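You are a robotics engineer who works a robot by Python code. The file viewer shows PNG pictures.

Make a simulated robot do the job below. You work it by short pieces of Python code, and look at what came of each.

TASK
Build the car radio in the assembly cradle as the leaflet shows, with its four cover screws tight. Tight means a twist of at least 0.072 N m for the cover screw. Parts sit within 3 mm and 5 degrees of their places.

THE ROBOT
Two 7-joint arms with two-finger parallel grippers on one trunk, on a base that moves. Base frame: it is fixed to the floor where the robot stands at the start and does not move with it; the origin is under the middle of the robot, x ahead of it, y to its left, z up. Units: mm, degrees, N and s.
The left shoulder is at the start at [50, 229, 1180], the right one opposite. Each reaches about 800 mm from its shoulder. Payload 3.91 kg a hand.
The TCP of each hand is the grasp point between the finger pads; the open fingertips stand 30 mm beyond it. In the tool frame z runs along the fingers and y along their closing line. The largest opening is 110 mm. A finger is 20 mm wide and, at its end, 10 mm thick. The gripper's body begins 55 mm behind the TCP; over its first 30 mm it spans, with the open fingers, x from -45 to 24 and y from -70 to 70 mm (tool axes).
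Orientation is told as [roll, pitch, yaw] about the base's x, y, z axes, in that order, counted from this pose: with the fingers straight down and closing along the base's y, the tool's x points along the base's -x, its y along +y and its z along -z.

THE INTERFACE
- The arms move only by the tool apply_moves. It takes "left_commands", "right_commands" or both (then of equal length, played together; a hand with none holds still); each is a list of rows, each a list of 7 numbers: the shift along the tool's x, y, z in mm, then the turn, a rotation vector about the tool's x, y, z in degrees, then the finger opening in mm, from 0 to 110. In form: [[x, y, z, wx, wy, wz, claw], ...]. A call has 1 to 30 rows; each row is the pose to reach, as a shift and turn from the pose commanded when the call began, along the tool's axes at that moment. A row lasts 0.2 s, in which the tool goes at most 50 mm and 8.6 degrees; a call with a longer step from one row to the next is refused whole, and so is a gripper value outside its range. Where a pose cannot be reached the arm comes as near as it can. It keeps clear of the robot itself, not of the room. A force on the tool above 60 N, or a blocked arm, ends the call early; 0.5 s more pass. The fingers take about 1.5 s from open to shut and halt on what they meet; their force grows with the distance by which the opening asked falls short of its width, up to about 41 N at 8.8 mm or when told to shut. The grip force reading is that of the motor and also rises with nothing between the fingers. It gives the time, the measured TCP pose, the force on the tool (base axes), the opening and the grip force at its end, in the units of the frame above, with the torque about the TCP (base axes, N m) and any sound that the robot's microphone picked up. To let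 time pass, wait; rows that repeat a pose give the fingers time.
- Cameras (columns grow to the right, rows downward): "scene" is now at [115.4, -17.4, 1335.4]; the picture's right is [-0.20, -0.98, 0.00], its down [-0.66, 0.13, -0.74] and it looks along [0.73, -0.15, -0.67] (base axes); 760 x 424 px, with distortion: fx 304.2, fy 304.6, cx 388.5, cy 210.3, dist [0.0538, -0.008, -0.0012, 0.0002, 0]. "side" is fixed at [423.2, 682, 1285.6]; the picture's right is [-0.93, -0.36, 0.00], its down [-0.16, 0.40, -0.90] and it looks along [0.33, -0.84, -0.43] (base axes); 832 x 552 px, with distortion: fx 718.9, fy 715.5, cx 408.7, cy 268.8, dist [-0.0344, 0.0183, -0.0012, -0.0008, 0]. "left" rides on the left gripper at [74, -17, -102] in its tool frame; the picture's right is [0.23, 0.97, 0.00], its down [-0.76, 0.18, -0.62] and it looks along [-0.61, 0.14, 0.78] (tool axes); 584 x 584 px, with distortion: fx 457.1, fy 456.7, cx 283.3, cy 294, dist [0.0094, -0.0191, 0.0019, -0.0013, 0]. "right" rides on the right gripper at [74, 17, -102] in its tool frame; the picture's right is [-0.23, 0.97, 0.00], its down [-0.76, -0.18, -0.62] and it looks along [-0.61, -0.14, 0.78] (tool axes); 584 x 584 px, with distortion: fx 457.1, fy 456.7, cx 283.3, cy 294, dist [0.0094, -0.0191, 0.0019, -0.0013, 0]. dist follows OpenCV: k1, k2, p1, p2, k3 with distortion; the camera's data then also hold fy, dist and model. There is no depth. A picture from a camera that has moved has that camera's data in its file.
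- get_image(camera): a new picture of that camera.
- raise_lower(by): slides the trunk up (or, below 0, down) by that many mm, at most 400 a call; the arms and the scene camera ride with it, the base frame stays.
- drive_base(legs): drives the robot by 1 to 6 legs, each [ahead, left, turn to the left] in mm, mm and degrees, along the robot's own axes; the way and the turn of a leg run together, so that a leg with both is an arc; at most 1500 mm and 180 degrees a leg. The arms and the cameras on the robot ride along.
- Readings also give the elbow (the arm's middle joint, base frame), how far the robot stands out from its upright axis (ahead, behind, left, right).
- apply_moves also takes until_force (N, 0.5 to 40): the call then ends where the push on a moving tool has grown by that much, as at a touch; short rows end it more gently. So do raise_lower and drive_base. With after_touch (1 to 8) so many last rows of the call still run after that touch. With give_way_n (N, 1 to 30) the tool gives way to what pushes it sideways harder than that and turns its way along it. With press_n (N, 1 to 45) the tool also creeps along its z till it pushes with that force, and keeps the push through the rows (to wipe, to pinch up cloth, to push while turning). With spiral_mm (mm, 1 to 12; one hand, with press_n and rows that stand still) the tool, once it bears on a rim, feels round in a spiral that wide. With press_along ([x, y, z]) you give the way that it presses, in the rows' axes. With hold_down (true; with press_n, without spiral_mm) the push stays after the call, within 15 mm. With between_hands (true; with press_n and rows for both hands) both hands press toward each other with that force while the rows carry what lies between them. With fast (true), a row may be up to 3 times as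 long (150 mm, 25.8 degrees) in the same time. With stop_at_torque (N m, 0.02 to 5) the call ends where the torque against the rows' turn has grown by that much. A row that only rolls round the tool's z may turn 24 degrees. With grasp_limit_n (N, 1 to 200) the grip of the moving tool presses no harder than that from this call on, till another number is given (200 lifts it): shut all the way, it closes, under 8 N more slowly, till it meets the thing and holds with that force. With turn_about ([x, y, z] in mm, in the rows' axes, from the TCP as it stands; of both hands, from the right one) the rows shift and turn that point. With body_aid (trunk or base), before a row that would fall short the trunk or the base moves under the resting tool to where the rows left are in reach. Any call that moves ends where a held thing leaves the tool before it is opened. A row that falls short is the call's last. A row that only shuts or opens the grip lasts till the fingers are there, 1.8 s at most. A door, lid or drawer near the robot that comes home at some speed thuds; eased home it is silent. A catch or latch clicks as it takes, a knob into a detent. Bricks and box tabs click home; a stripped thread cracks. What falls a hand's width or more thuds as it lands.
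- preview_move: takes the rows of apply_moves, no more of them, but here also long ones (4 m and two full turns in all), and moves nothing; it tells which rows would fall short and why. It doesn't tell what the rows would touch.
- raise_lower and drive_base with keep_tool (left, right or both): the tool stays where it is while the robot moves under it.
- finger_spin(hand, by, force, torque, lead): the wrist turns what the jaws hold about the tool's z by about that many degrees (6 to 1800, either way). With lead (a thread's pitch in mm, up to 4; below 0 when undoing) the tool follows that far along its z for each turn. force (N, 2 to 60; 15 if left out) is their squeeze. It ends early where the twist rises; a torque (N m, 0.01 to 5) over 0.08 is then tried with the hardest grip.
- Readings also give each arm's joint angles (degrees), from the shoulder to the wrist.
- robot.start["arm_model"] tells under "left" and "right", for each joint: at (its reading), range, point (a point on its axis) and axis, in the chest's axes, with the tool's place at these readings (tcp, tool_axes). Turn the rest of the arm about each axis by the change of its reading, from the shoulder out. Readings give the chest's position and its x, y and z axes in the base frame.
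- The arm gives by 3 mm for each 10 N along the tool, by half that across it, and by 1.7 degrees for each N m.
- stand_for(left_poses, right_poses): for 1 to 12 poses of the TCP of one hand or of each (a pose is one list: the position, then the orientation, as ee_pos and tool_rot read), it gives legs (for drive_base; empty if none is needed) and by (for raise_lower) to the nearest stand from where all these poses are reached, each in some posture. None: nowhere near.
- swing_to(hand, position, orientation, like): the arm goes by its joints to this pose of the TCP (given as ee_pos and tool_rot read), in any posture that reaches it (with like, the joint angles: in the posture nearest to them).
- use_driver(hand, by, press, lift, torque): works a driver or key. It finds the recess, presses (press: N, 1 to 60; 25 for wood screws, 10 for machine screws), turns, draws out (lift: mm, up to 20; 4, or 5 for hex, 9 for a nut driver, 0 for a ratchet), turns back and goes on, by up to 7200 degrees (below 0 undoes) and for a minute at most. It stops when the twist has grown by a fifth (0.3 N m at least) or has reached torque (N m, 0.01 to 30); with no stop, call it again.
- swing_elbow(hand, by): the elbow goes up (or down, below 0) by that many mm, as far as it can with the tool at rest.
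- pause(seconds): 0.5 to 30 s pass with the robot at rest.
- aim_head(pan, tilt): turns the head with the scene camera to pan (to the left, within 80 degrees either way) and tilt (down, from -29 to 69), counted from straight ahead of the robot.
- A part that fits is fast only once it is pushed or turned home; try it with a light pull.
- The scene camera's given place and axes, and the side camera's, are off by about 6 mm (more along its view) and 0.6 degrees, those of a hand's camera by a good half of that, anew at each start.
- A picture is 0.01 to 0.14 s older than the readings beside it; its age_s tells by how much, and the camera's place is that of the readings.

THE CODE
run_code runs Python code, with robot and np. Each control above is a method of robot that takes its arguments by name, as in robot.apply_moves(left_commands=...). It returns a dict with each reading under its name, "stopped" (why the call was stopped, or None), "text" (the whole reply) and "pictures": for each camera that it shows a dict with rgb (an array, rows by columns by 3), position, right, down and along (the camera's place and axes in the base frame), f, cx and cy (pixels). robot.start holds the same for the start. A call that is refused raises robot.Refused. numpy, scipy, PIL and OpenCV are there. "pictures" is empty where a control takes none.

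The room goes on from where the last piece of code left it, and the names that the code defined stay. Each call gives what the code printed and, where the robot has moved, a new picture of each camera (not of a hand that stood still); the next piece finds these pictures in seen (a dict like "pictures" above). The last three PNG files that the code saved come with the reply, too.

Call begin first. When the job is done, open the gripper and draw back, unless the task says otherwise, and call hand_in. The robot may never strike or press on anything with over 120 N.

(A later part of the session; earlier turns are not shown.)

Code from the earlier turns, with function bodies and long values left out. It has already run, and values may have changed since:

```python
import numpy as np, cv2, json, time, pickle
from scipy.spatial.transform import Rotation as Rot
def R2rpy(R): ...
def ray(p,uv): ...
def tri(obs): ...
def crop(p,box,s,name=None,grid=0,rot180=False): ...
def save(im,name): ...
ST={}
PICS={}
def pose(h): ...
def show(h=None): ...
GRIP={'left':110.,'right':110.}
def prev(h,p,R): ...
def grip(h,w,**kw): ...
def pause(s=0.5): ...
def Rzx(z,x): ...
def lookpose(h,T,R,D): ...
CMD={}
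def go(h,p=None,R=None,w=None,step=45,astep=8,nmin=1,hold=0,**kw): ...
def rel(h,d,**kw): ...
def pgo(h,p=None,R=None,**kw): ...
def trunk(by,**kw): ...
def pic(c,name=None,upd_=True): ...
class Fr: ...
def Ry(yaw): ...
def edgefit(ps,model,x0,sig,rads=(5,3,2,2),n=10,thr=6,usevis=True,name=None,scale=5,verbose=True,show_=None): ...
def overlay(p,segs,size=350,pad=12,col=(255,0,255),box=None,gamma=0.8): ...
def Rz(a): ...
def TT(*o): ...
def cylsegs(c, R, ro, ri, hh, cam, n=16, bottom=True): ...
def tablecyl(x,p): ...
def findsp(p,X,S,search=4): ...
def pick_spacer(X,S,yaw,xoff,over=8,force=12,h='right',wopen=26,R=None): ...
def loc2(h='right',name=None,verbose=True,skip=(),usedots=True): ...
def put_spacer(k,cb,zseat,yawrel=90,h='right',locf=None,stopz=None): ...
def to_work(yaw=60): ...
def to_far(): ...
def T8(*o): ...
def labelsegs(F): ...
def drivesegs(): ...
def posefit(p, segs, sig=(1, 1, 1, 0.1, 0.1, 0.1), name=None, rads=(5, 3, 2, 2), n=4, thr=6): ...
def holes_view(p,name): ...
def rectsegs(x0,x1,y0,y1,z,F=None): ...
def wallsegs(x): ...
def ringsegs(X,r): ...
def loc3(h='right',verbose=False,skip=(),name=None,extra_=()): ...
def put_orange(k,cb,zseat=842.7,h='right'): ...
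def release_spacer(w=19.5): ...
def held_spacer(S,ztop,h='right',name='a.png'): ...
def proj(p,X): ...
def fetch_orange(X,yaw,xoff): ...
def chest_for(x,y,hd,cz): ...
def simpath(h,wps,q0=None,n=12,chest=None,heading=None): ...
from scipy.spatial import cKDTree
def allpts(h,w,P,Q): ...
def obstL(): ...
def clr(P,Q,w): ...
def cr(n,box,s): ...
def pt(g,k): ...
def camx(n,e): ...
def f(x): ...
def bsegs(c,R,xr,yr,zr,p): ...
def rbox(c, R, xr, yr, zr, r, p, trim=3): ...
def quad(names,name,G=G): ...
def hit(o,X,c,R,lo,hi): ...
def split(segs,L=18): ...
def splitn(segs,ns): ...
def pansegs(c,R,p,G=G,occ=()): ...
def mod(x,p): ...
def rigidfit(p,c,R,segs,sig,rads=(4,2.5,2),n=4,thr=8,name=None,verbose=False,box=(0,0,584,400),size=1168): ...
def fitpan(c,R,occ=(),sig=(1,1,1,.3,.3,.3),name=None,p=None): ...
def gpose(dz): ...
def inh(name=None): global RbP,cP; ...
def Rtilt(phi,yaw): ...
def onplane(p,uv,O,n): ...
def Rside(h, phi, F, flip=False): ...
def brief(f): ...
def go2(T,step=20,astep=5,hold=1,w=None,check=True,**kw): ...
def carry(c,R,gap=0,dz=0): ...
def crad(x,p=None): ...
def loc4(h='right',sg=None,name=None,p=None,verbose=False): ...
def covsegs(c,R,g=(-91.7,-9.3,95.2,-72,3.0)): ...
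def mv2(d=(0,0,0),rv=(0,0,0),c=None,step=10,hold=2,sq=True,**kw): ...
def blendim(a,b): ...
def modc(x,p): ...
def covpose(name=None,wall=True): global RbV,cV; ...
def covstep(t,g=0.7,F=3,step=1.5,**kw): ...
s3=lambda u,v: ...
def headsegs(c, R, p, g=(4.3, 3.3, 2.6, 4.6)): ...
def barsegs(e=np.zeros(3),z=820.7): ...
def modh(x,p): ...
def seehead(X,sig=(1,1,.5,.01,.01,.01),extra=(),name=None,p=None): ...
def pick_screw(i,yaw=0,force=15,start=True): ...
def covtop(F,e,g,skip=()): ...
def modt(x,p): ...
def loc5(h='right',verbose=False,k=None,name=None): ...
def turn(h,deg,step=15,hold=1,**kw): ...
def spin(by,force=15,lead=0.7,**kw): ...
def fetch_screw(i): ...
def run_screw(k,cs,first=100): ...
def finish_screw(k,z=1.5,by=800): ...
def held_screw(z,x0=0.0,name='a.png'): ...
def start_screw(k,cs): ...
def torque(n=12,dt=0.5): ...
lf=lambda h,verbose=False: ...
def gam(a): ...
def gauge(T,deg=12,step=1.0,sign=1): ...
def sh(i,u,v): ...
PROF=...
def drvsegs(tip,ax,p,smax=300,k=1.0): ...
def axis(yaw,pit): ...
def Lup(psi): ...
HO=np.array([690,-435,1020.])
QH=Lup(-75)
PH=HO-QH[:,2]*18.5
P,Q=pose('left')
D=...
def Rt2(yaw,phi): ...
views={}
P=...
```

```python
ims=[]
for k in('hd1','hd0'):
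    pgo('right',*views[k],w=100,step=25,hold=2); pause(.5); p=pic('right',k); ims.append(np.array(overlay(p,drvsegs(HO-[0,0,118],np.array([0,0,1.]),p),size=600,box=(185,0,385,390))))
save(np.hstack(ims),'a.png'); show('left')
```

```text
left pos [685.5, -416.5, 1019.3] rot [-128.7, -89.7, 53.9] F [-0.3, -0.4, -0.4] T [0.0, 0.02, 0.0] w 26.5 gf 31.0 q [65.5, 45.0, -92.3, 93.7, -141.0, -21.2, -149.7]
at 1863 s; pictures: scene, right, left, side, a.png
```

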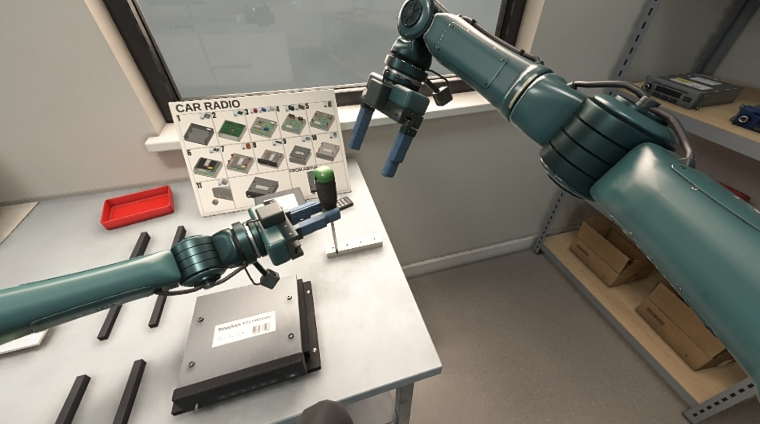

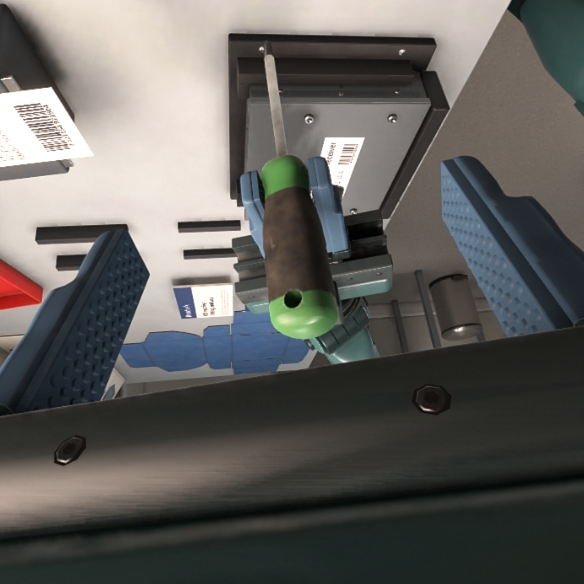

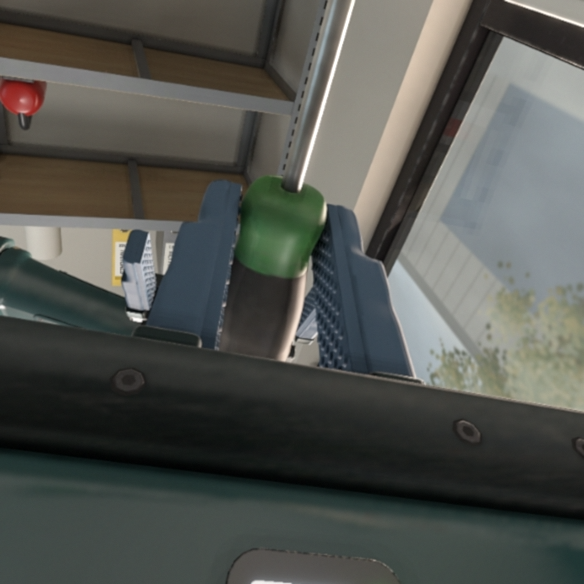

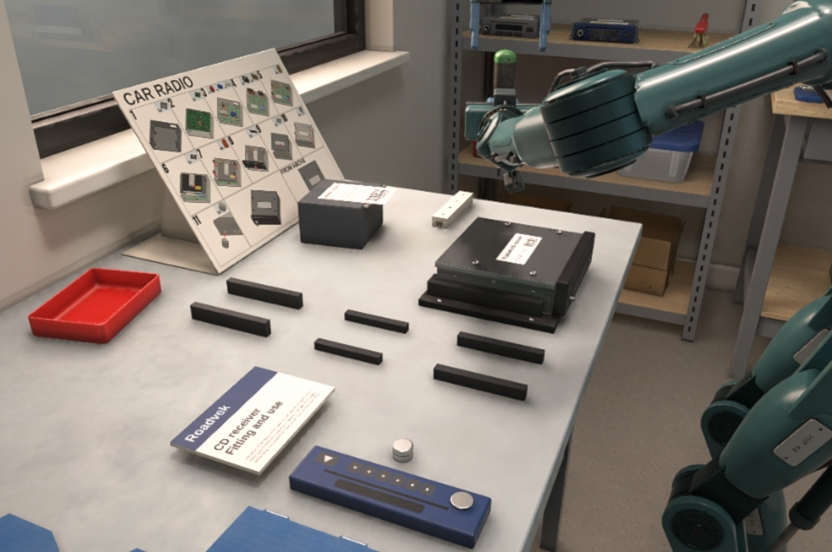

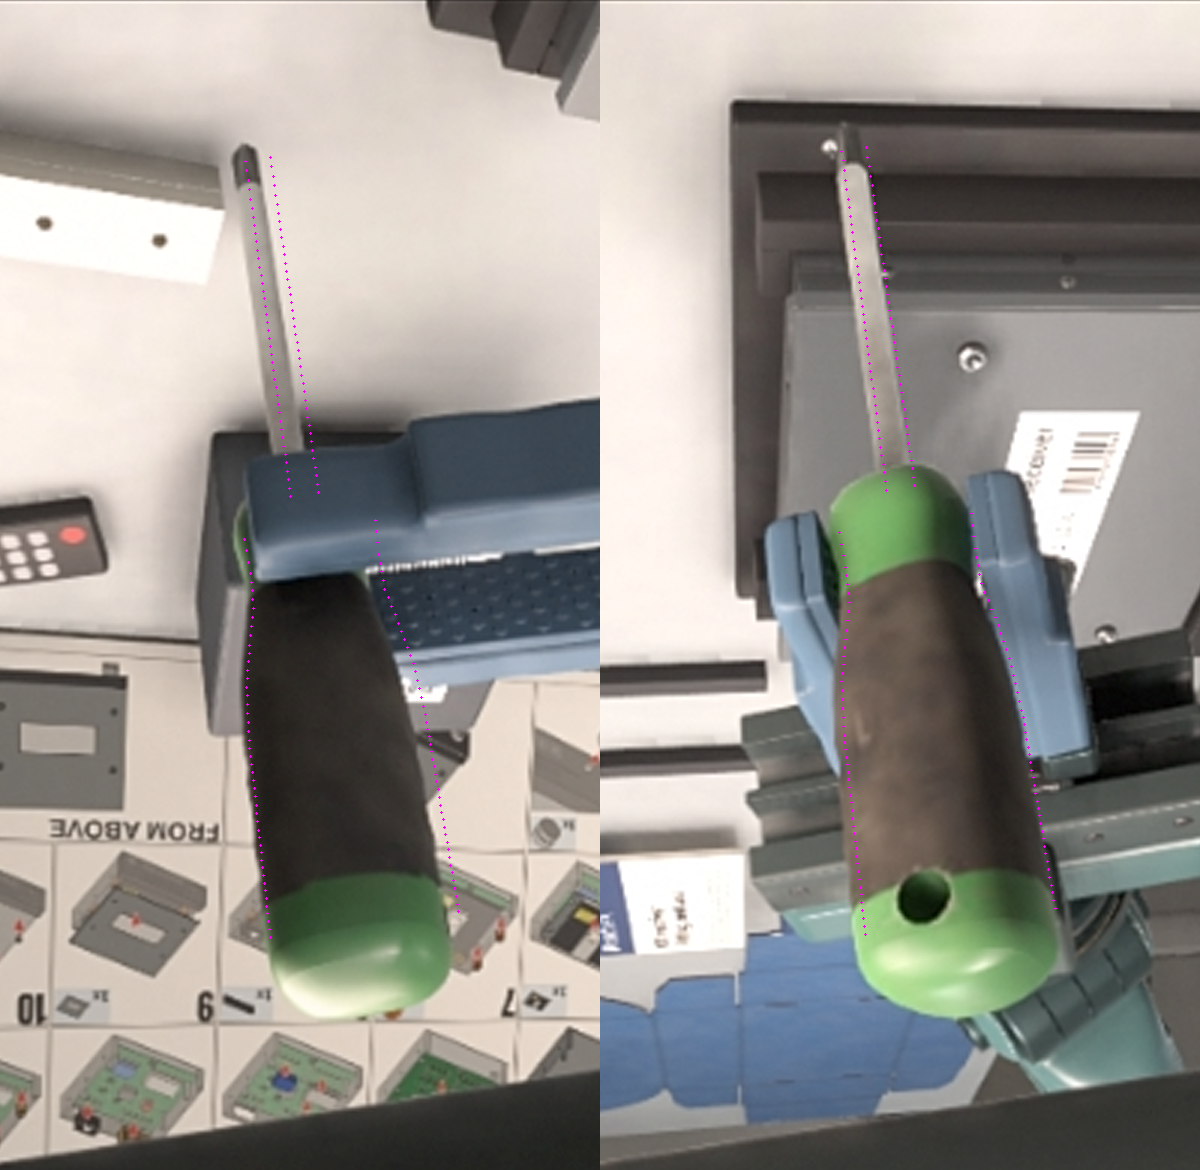

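```python
def px(u,v): return np.array([185+u/3,v/3])-0.33
def rdir(p,uv):
    rr=ray(p,uv); return rr[1] if isinstance(rr,tuple) else rr
def axplane(p,uvs):
    Dd=np.array([rdir(p,u) for u in uvs]); Dd/=np.linalg.norm(Dd,axis=1)[:,None]; U,S,Vt=np.linalg.svd(Dd); print('res px',(Dd@Vt[2]*457).round(2)); return Vt[2],Vt[2]@np.array(p['position'])
n1,d1=axplane(PICS['hd1'],[px(244,144),px(249,184),px(286,450),px(330,720),px(355,880)])
n0,d0=axplane(PICS['hd0'],[px(248,122),px(252,166),px(293,465),px(326,720),px(352,900)])
ax=np.cross(n0,n1); ax/=np.linalg.norm(ax); ax*=np.sign(ax[2])
tipH,e=tri([(PICS['hd1'],px(244,143)),(PICS['hd0'],px(248,121))]); tipH=np.linalg.solve(np.array([n0,n1,ax]),[d0,d1,ax@tipH])
print(ax,tipH,e,tipH+118*ax-HO,tipH+184*ax)
QG=Rzx(-ax,Rz(-75)@[1,0,0]); PG=tipH+183*ax; print(R2rpy(QG))
pgo('right',PG+ax*75+Rz(-75)@[50,0,0],Ry(105),w=52,step=20); pgo('right',PG+ax*65,QG,step=15,hold=1)
p=pic('right','hd2'); save(overlay(p,drvsegs(tipH,ax,p),size=800,box=(185,0,385,300)),'a.png'); show('right'); show('left')
```

```text
res px [ 0.45  0.14 -0.94  0.05  0.33]
res px [-0.33  0.24  0.    0.37 -0.29]
[-0.    0.01  1.  ] [ 691.07 -437.67  901.21] [0.1, 0.1] [ 0.99 -1.14 -0.8 ] [ 690.94 -435.29 1085.2 ]
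[  0.15   0.72 105.  ]
right pos [693.3, -433.5, 1150.1] rot [0.1, 0.8, 104.9] F [1.2, 0.4, -0.2] T [0.02, -0.03, 0.0] w 52.4 gf 0.1 q [99.3, -5.6, -78.5, 46.1, 88.7, -104.5, -64.4]
left pos [685.5, -416.5, 1019.3] rot [-127.8, -89.6, 53.0] F [0.7, 0.4, -0.9] T [0.06, -0.01, 0.0] w 26.5 gf 30.3 q [65.7, 45.1, -92.3, 94.0, -141.0, -21.0, -149.6]
at 1866 s; pictures: scene, right, side, a.png
```

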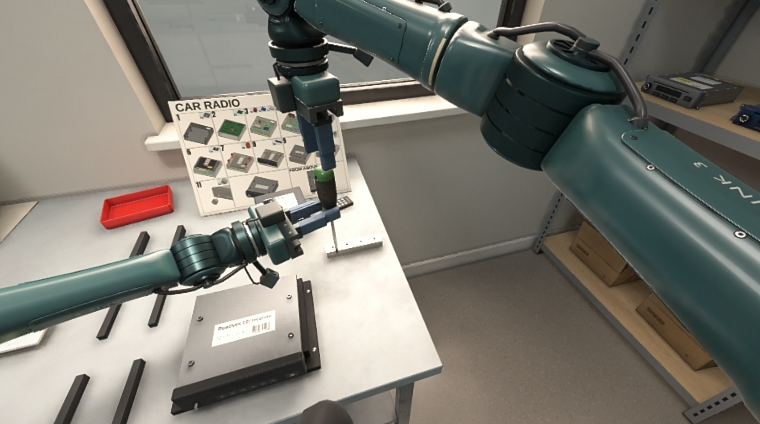

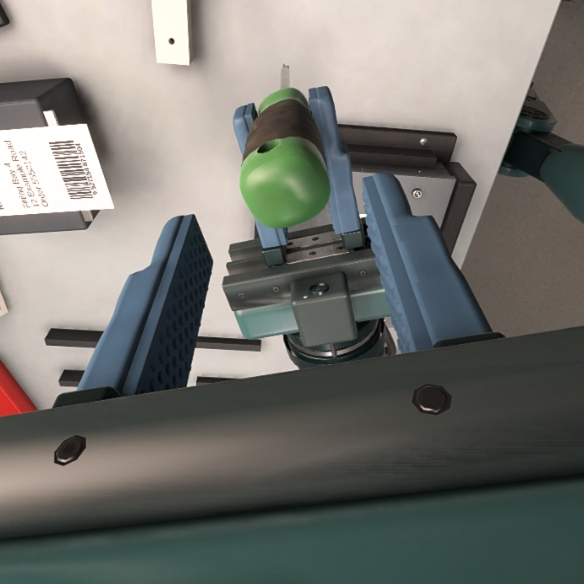

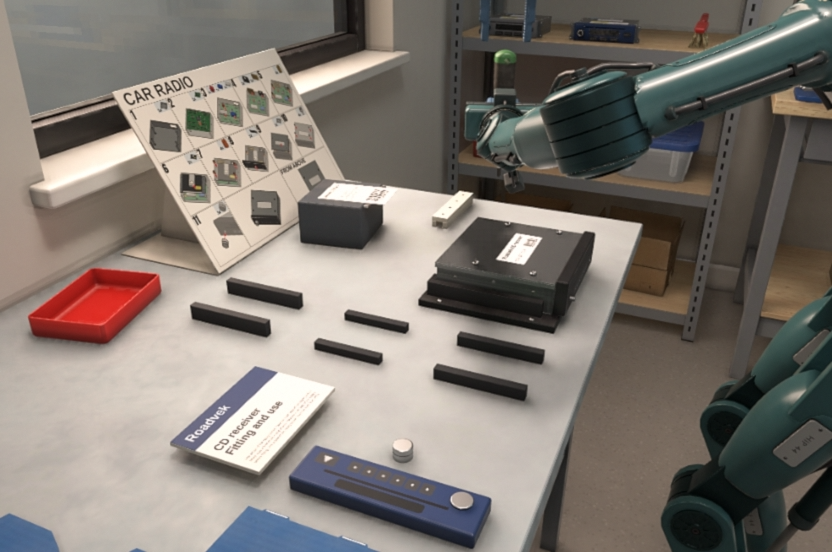

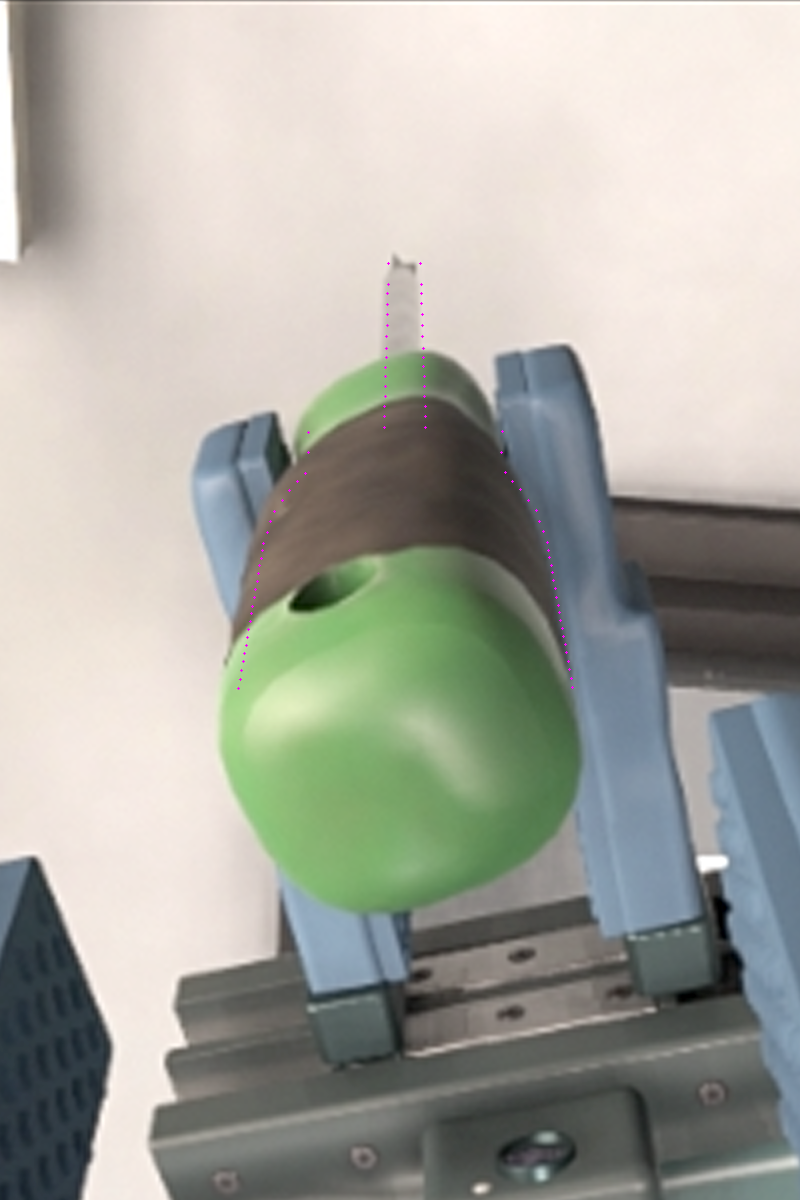

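```python
import inspect
print(pose('right'), pose('left'))
print(PG,QG,PH,QH,tipH,ax)
```

```text
(array([ 693.3, -433.5, 1150.1]), array([[ 0.26, -0.97,  0.  ],
       [-0.97, -0.26, -0.01],
       [ 0.01,  0.  , -1.  ]])) (array([ 685.5, -416.5, 1019.3]), array([[-0.  ,  0.97,  0.26],
       [-0.01,  0.26, -0.97],
       [-1.  , -0.01,  0.  ]]))
[ 690.95 -435.3  1084.2 ] [[ 0.26 -0.97  0.  ]
 [-0.97 -0.26 -0.01]
 [ 0.01  0.   -1.  ]] [ 685.21 -417.13 1020.  ] [[ 0.    0.97  0.26]
 [ 0.    0.26 -0.97]
 [-1.    0.    0.  ]] [ 691.07 -437.67  901.21] [-0.    0.01  1.  ]
at 1866 s; pictures: none, as the robot has not moved
```

```python
print(GRIP, CMD)
go('right',PG+ax*35,QG,w=52,step=10)
p=pic('right','ho1'); save(p['rgb'],'a.png')
p2=pic('left','ho1l'); save(p2['rgb'],'b.png')
p3=pic('scene','ho1s'); save(cv2.resize(p3['rgb'],None,fx=2,fy=2,interpolation=cv2.INTER_CUBIC),'c.png')
```

```text
{'left': 0.0, 'right': 52.0} {'left': (array([ 685.35, -416.74, 1019.41]), array([[-0.  ,  0.97,  0.26],
       [-0.  ,  0.26, -0.97],
       [-1.  , -0.  ,  0.  ]])), 'right': (array([ 692.04, -433.12, 1149.5 ]), array([[ 0.26, -0.97,  0.  ],
       [-0.97, -0.26, -0.01],
       [ 0.01,  0.  , -1.  ]]))}
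at 1867 s; pictures: scene, right, side, a.png, b.png, c.png
```

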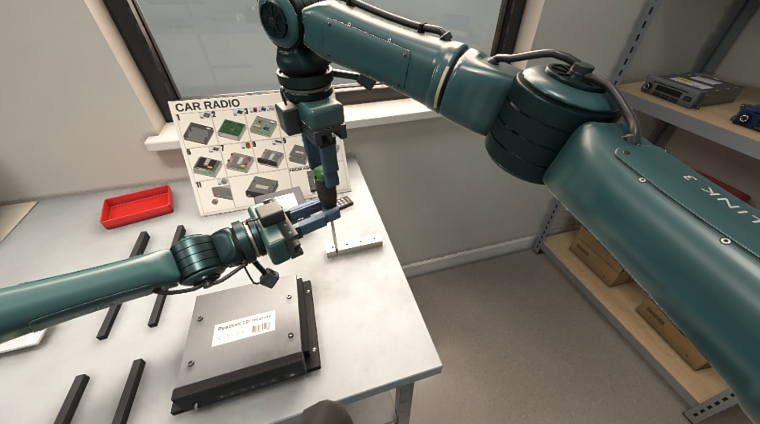

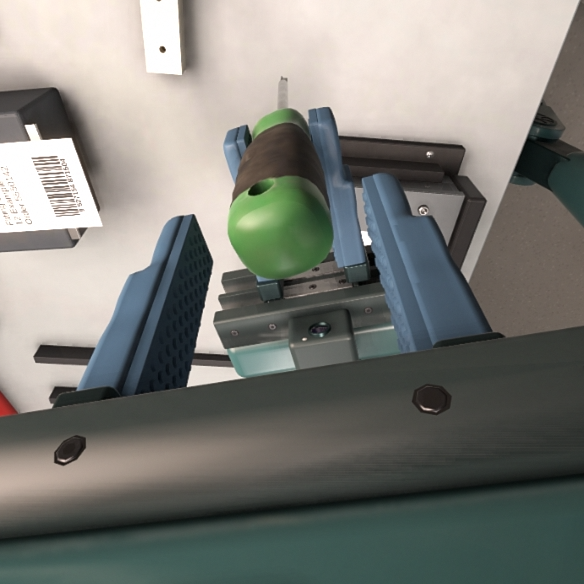

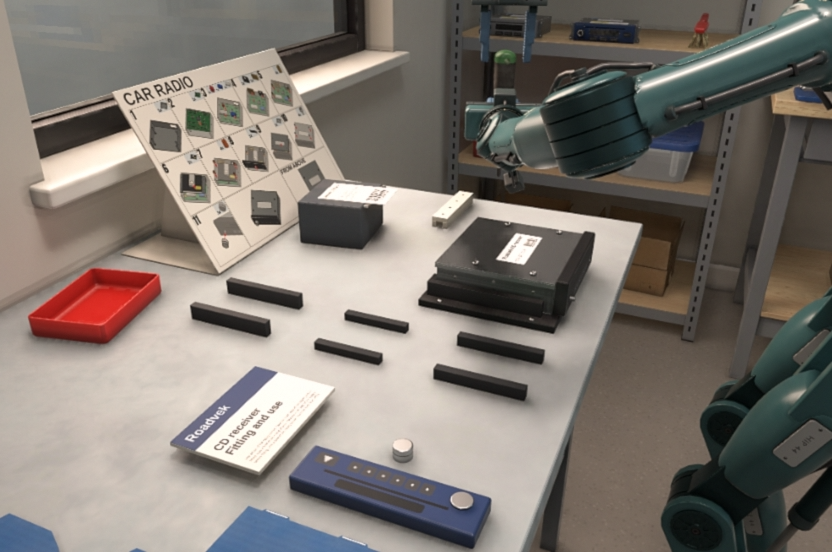

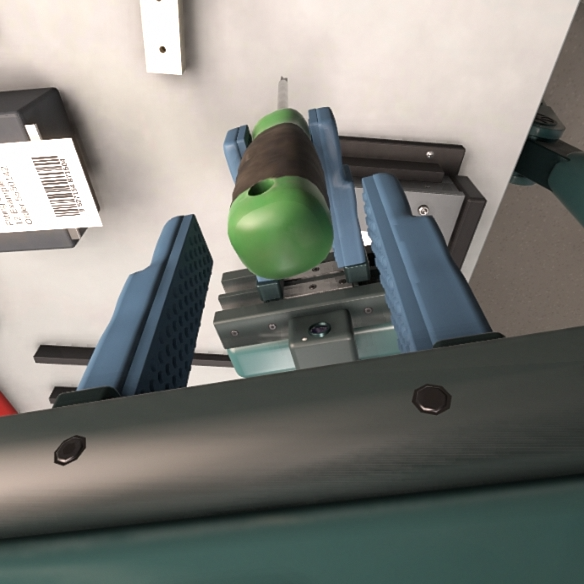

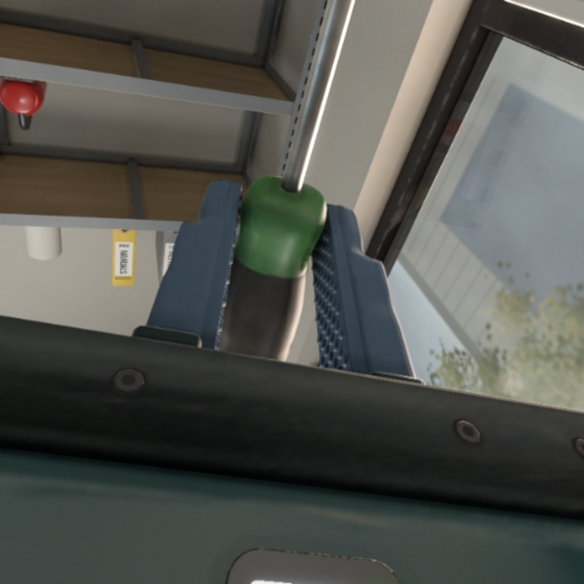

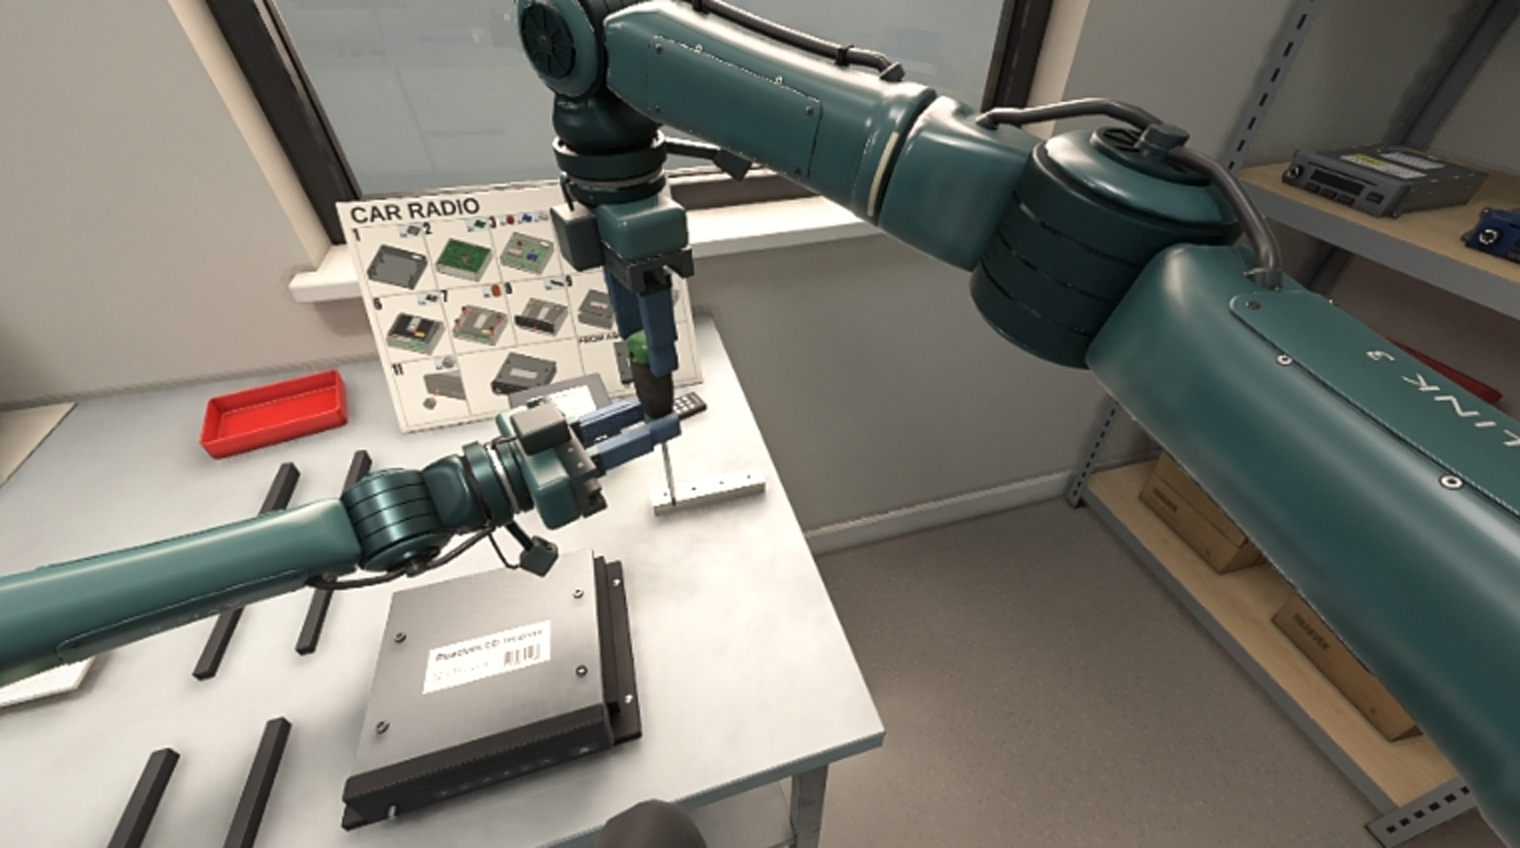

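```python
p=PICS['ho1']; P,Q=p['tcp'],p['R']
print(PROF)
def mod(x,pp): return drvsegs(tipH+np.array([x[0],x[1],x[4]]),ax+np.array([x[2],x[3],0])/200,pp)
save(overlay(p,mod(np.zeros(5),p),size=1000,box=(180,50,400,300)),'a.png')
save(crop(p,(200,100,360,300),5,grid=10),'b.png') if False else None
crop(p,(200,100,360,300),5,name='b.png',grid=10)
print(Q.T@(tipH-P), Q.T@(tipH+183*ax-P))
print(pose('left'),ST['left_ft_force'],ST['left_width'])
```

```text
[(5, 2.75), (20, 2.75), (40, 2.75), (60, 2.75), (80, 2.75), (99, 2.75), None, (108, 12.6), (116, 12.2), (124, 12.3), (132, 13.8), (141, 15.2), (152, 15.8), (170, 15.8), (190, 15.8)]
[  0.53  -0.08 218.02] [ 0.62 -0.44 35.02]
(array([ 685.5, -416.6, 1019.3]), array([[-0.  ,  0.97,  0.26],
       [-0.  ,  0.26, -0.97],
       [-1.  , -0.  ,  0.  ]])) [0.6, 0.1, 0.0] 26.5
at 1867 s; pictures: a.png, b.png
```

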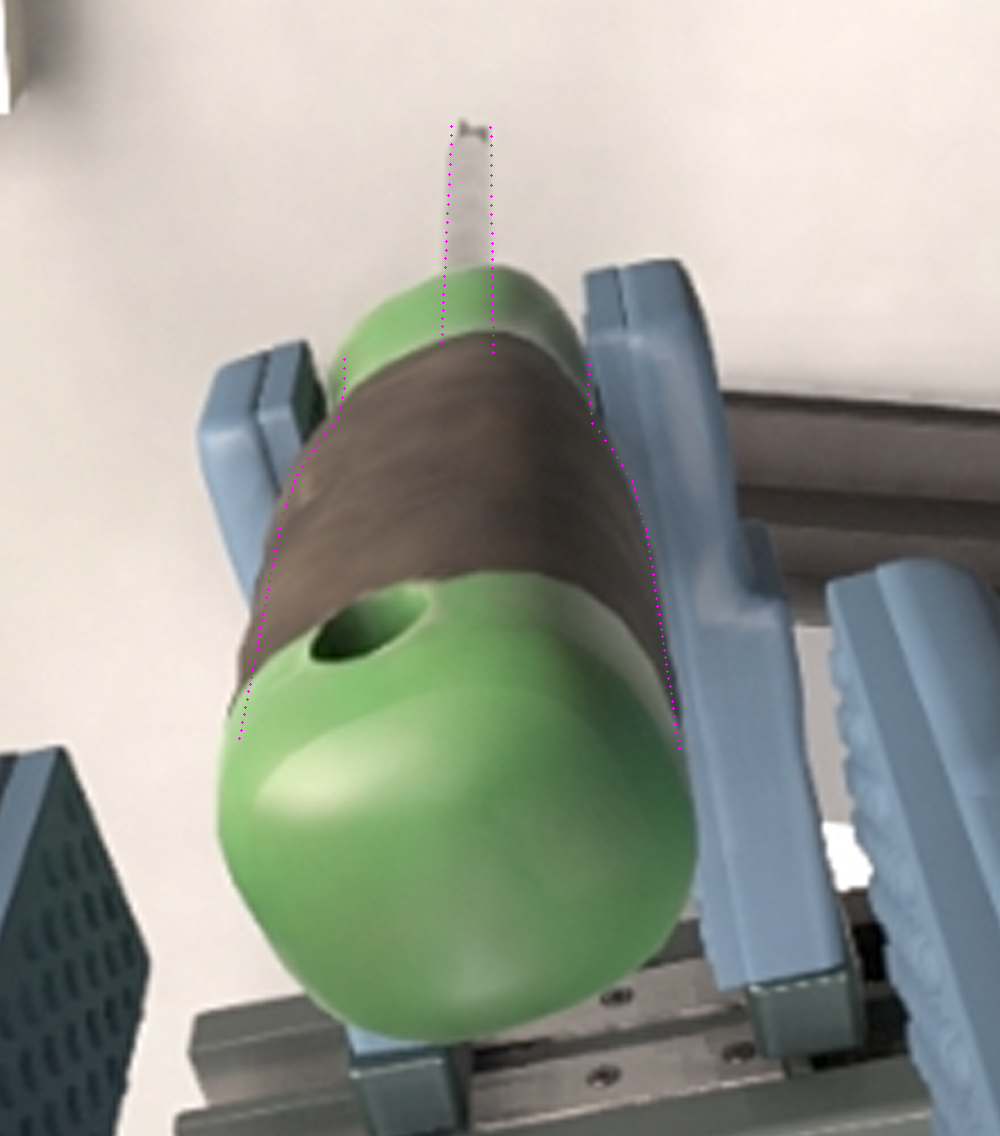

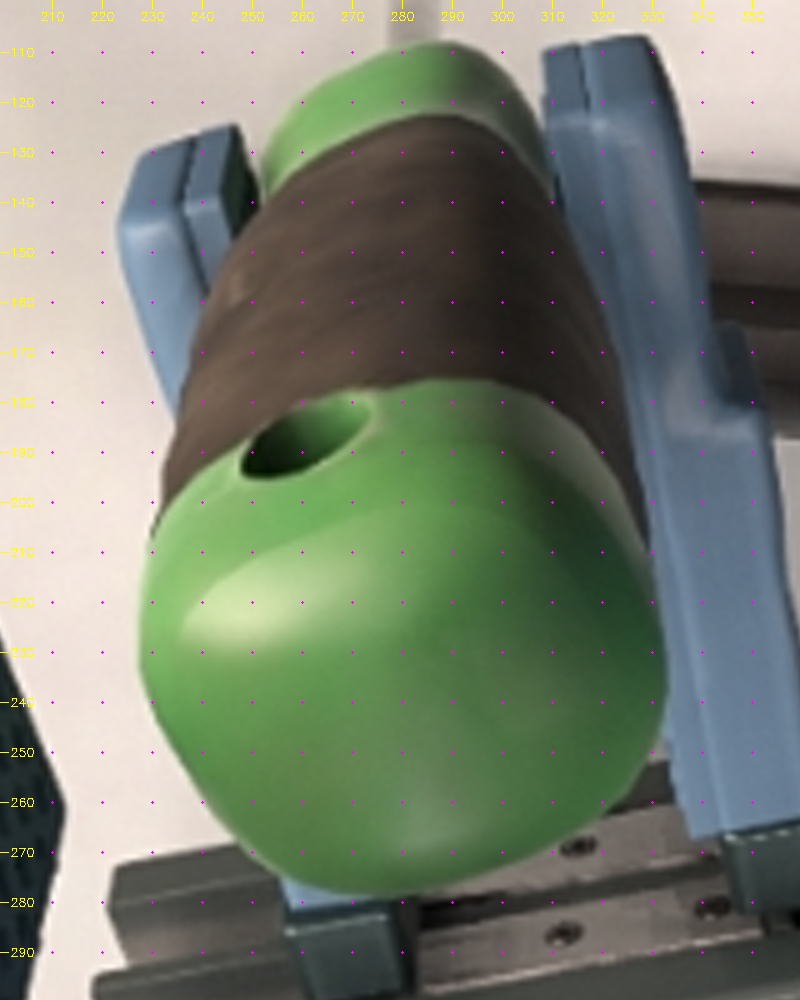

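```python
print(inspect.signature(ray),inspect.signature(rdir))
o=np.array(p['position']); d=rdir(p,(261,186.5)) if len(inspect.signature(rdir).parameters)==2 else rdir(p,261,186.5)
ol=Q.T@(o-P); dl=Q.T@d
for r in (14.5,15.5):
    a=dl[0]**2+dl[1]**2; c0=np.array([0.6,-0.6]); oo=ol[:2]-c0
    b=2*oo@dl[:2]; c=oo@oo-r*r; t=(-b-np.sqrt(b*b-4*a*c))/2/a
    X=ol+t*dl; print(X,np.degrees(np.arctan2(X[1]-c0[1],X[0]-c0[0])))
```

```text
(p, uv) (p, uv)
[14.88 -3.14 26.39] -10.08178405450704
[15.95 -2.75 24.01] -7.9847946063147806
at 1867 s; pictures: none, as the robot has not moved
```

```python
QG2=QG@Rot.from_rotvec([0,0,-9],degrees=True).as_matrix()
PG2=PG+QG@np.array([0,-0.3,0])
go('right',PG2+ax*35,QG2,w=46)
r=go('right',PG2,QG2,step=4,until_force=4); print(r['stopped'])
pause(0.5)
print(pose('right'),ST['right_ft_force'],ST['left_ft_force'])
p=pic('right','ho2'); save(overlay(p,drvsegs(tipH,ax,p),size=1000,box=(120,50,460,390)),'a.png')
```

```text
None
(array([ 691.5, -436. , 1082.3]), array([[ 0.41, -0.91, -0.  ],
       [-0.91, -0.41, -0.01],
       [ 0.01,  0.01, -1.  ]])) [0.8, 0.0, 0.1] [-0.5, 0.6, 0.1]
at 1870 s; pictures: scene, right, side, a.png
```

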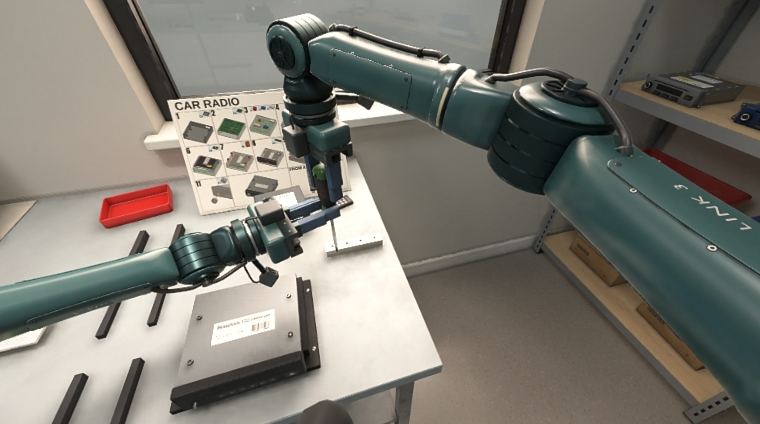

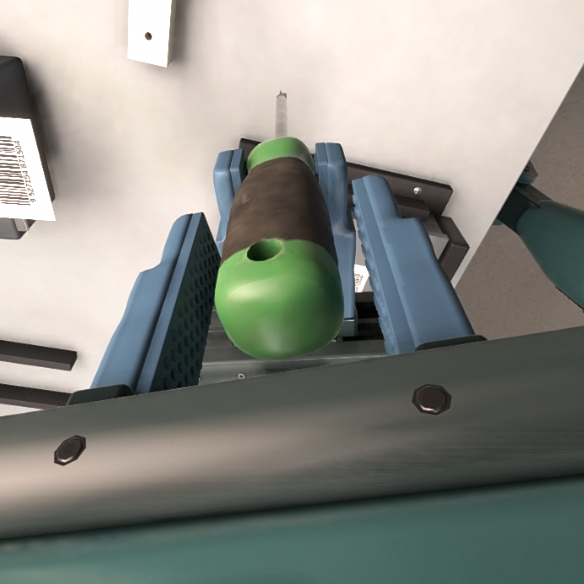

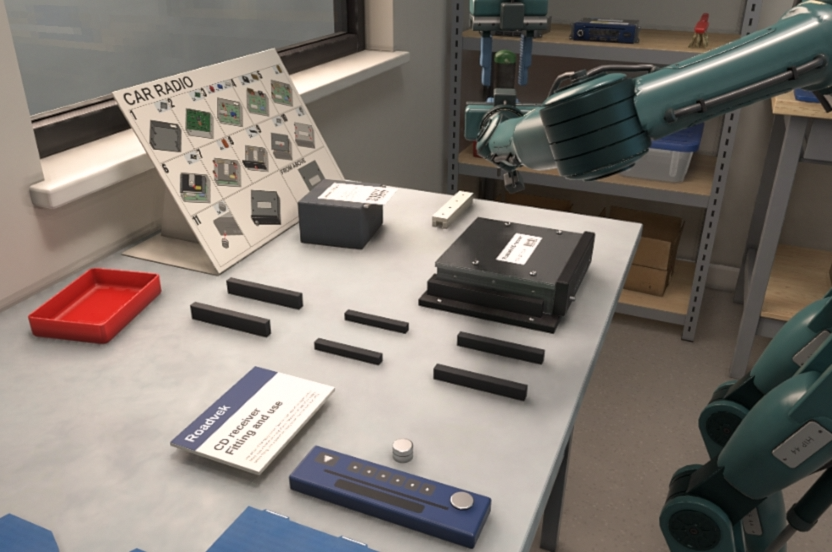

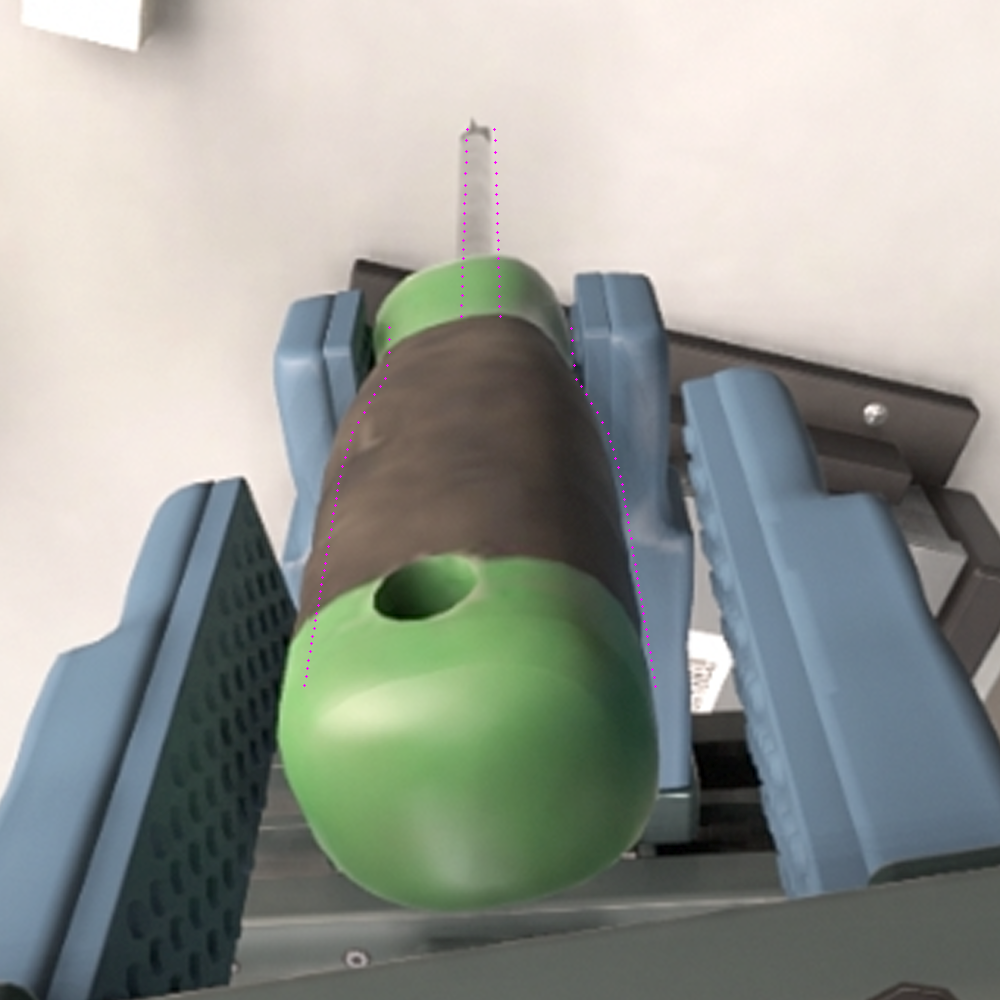

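```python
P,Q=p['tcp'],p['R']
def mod(x,pp): return drvsegs(tipH+Q@np.array([0,x[0],0]),ax+Q@np.array([0,x[1],0])/183,pp,k=1+x[2])
x=edgefit([p],mod,np.zeros(3),(2,2,0.05),rads=(6,4,3),n=6,thr=8,verbose=True)
print(x); t=tipH+Q@np.array([0,x[0],0]); a=ax+Q@np.array([0,x[1],0])/183
print('tip',Q.T@(t-P),'grip',Q.T@(t+183*a-P))
save(overlay(p,mod(x,p),size=1000,box=(120,50,460,390)),'a.png')
```

```text
fit [-1.08 -0.22  0.05] n 121 med px 0.47
[-1.08 -0.22  0.05]
tip [  0.3   -1.24 182.16] grip [-0.17 -1.06 -0.84]
at 1870 s; pictures: a.png
```

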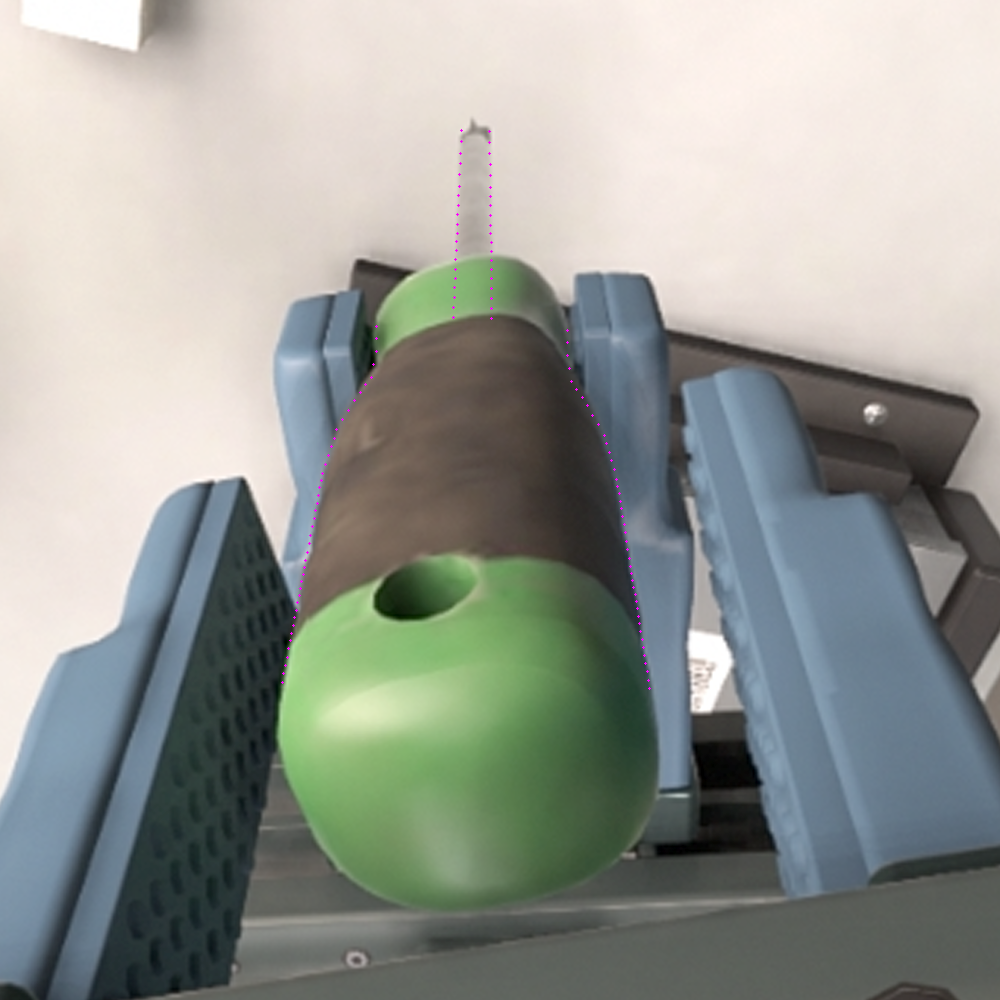

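```python
rel('right',Q@np.array([0,-0.9,0]))
grip('right',0,grasp_limit_n=200); pause(0.6)
show('right'); show('left')
print(ST['right_ft_force'],ST['right_wrist_torque'],ST['left_ft_force'],ST['left_wrist_torque'])
HOR=pose('right'); HOL=pose('left'); HOJ=(list(ST['right_joint angles']),list(ST['left_joint angles']),list(ST['robot x, y, heading']),list(ST['chest position']))
p=pic('right','ho3'); crop(p,(120,50,460,390),3,name='a.png')
```

```text
right pos [690.5, -434.3, 1082.9] rot [0.3, 0.6, 113.6] F [-2.7, 0.0, 0.3] T [-0.02, -0.07, -0.12] w 31.3 gf 41.4 q [93.5, -3.0, -82.2, 51.7, 87.5, -98.6, -70.6]
left pos [687.3, -415.8, 1019.6] rot [-138.7, -89.6, 63.8] F [2.0, -0.1, 0.0] T [0.05, 0.16, 0.17] w 26.5 gf 30.7 q [66.3, 45.4, -92.5, 94.2, -141.0, -21.0, -149.2]
[-2.7, 0.0, 0.3] [-0.02, -0.07, -0.12] [2.0, -0.1, 0.0] [0.05, 0.16, 0.17]
at 1872 s; pictures: scene, right, left, side, a.png
```

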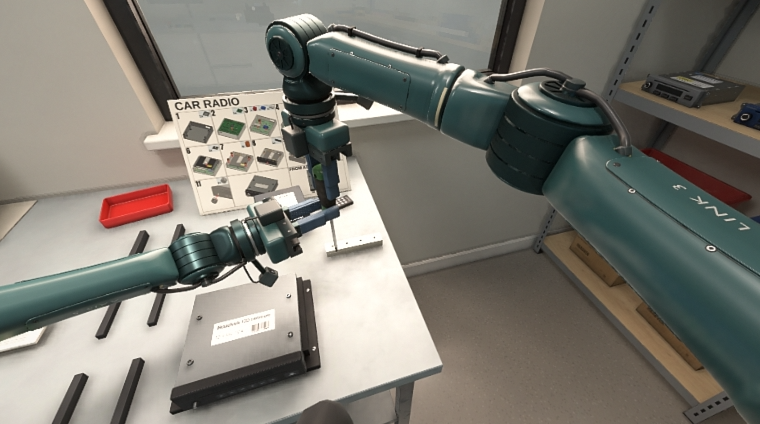

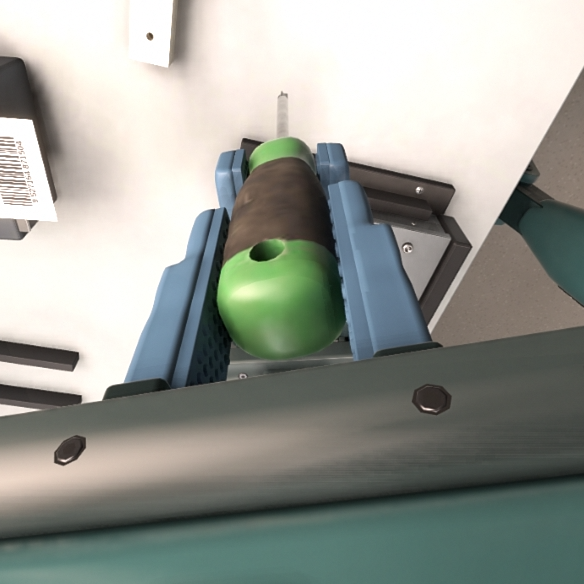

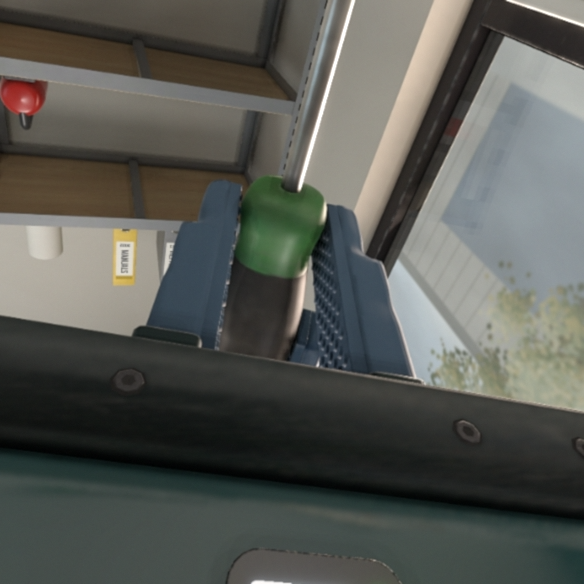

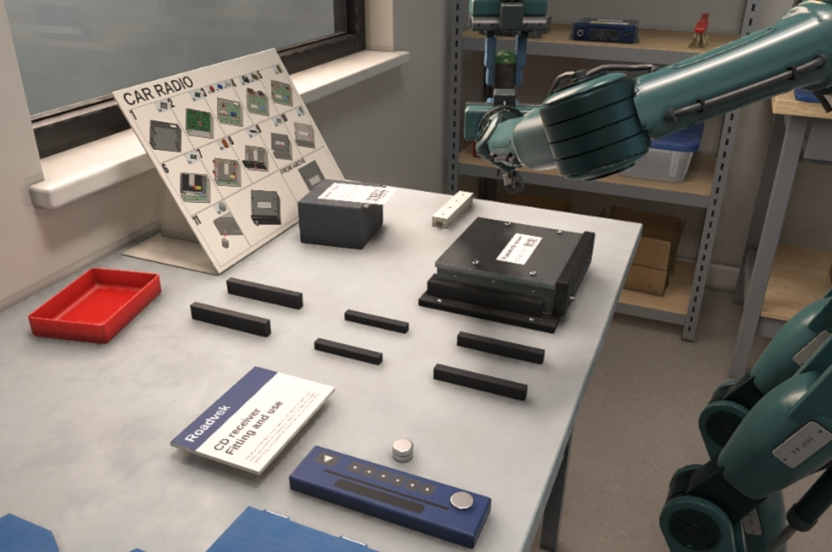

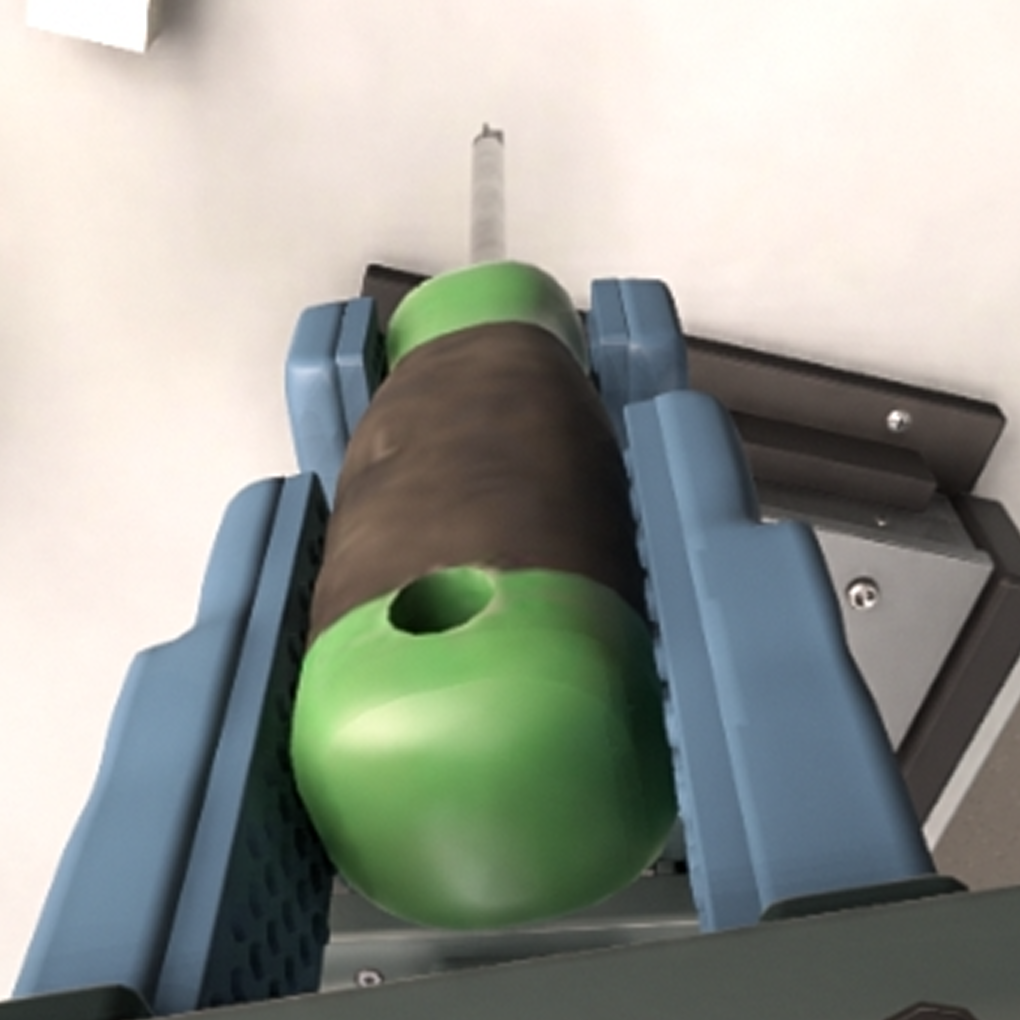

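```python
grip('left',55); pause(0.5); show('right')
Pl,Ql=HOL
go('left',Pl-Ql[:,2]*70,Ql,step=15)
pause(0.5); show('left'); show('right')
p=pic('right','ho4'); crop(p,(120,50,460,390),3,name='a.png')
```

```text
right pos [690.9, -434.7, 1082.9] rot [0.3, 0.5, 113.8] F [0.1, 0.1, 0.0] T [-0.05, 0.04, 0.01] w 31.3 gf 41.1 q [93.5, -3.0, -82.2, 51.5, 87.6, -98.7, -71.0]
left pos [669.9, -347.2, 1019.0] rot [-136.4, -89.7, 61.4] F [0.6, -0.7, -0.5] T [0.0, 0.01, -0.03] w 55.4 gf 0.1 q [67.2, 56.9, -95.8, 100.4, -144.4, -26.9, -146.2]
right pos [690.9, -434.7, 1082.9] rot [0.3, 0.5, 113.8] F [-0.6, 0.3, -0.1] T [-0.03, 0.02, 0.01] w 31.3 gf 40.5 q [93.5, -3.0, -82.2, 51.5, 87.6, -98.7, -71.0]
at 1875 s; pictures: scene, left, side, a.png
```

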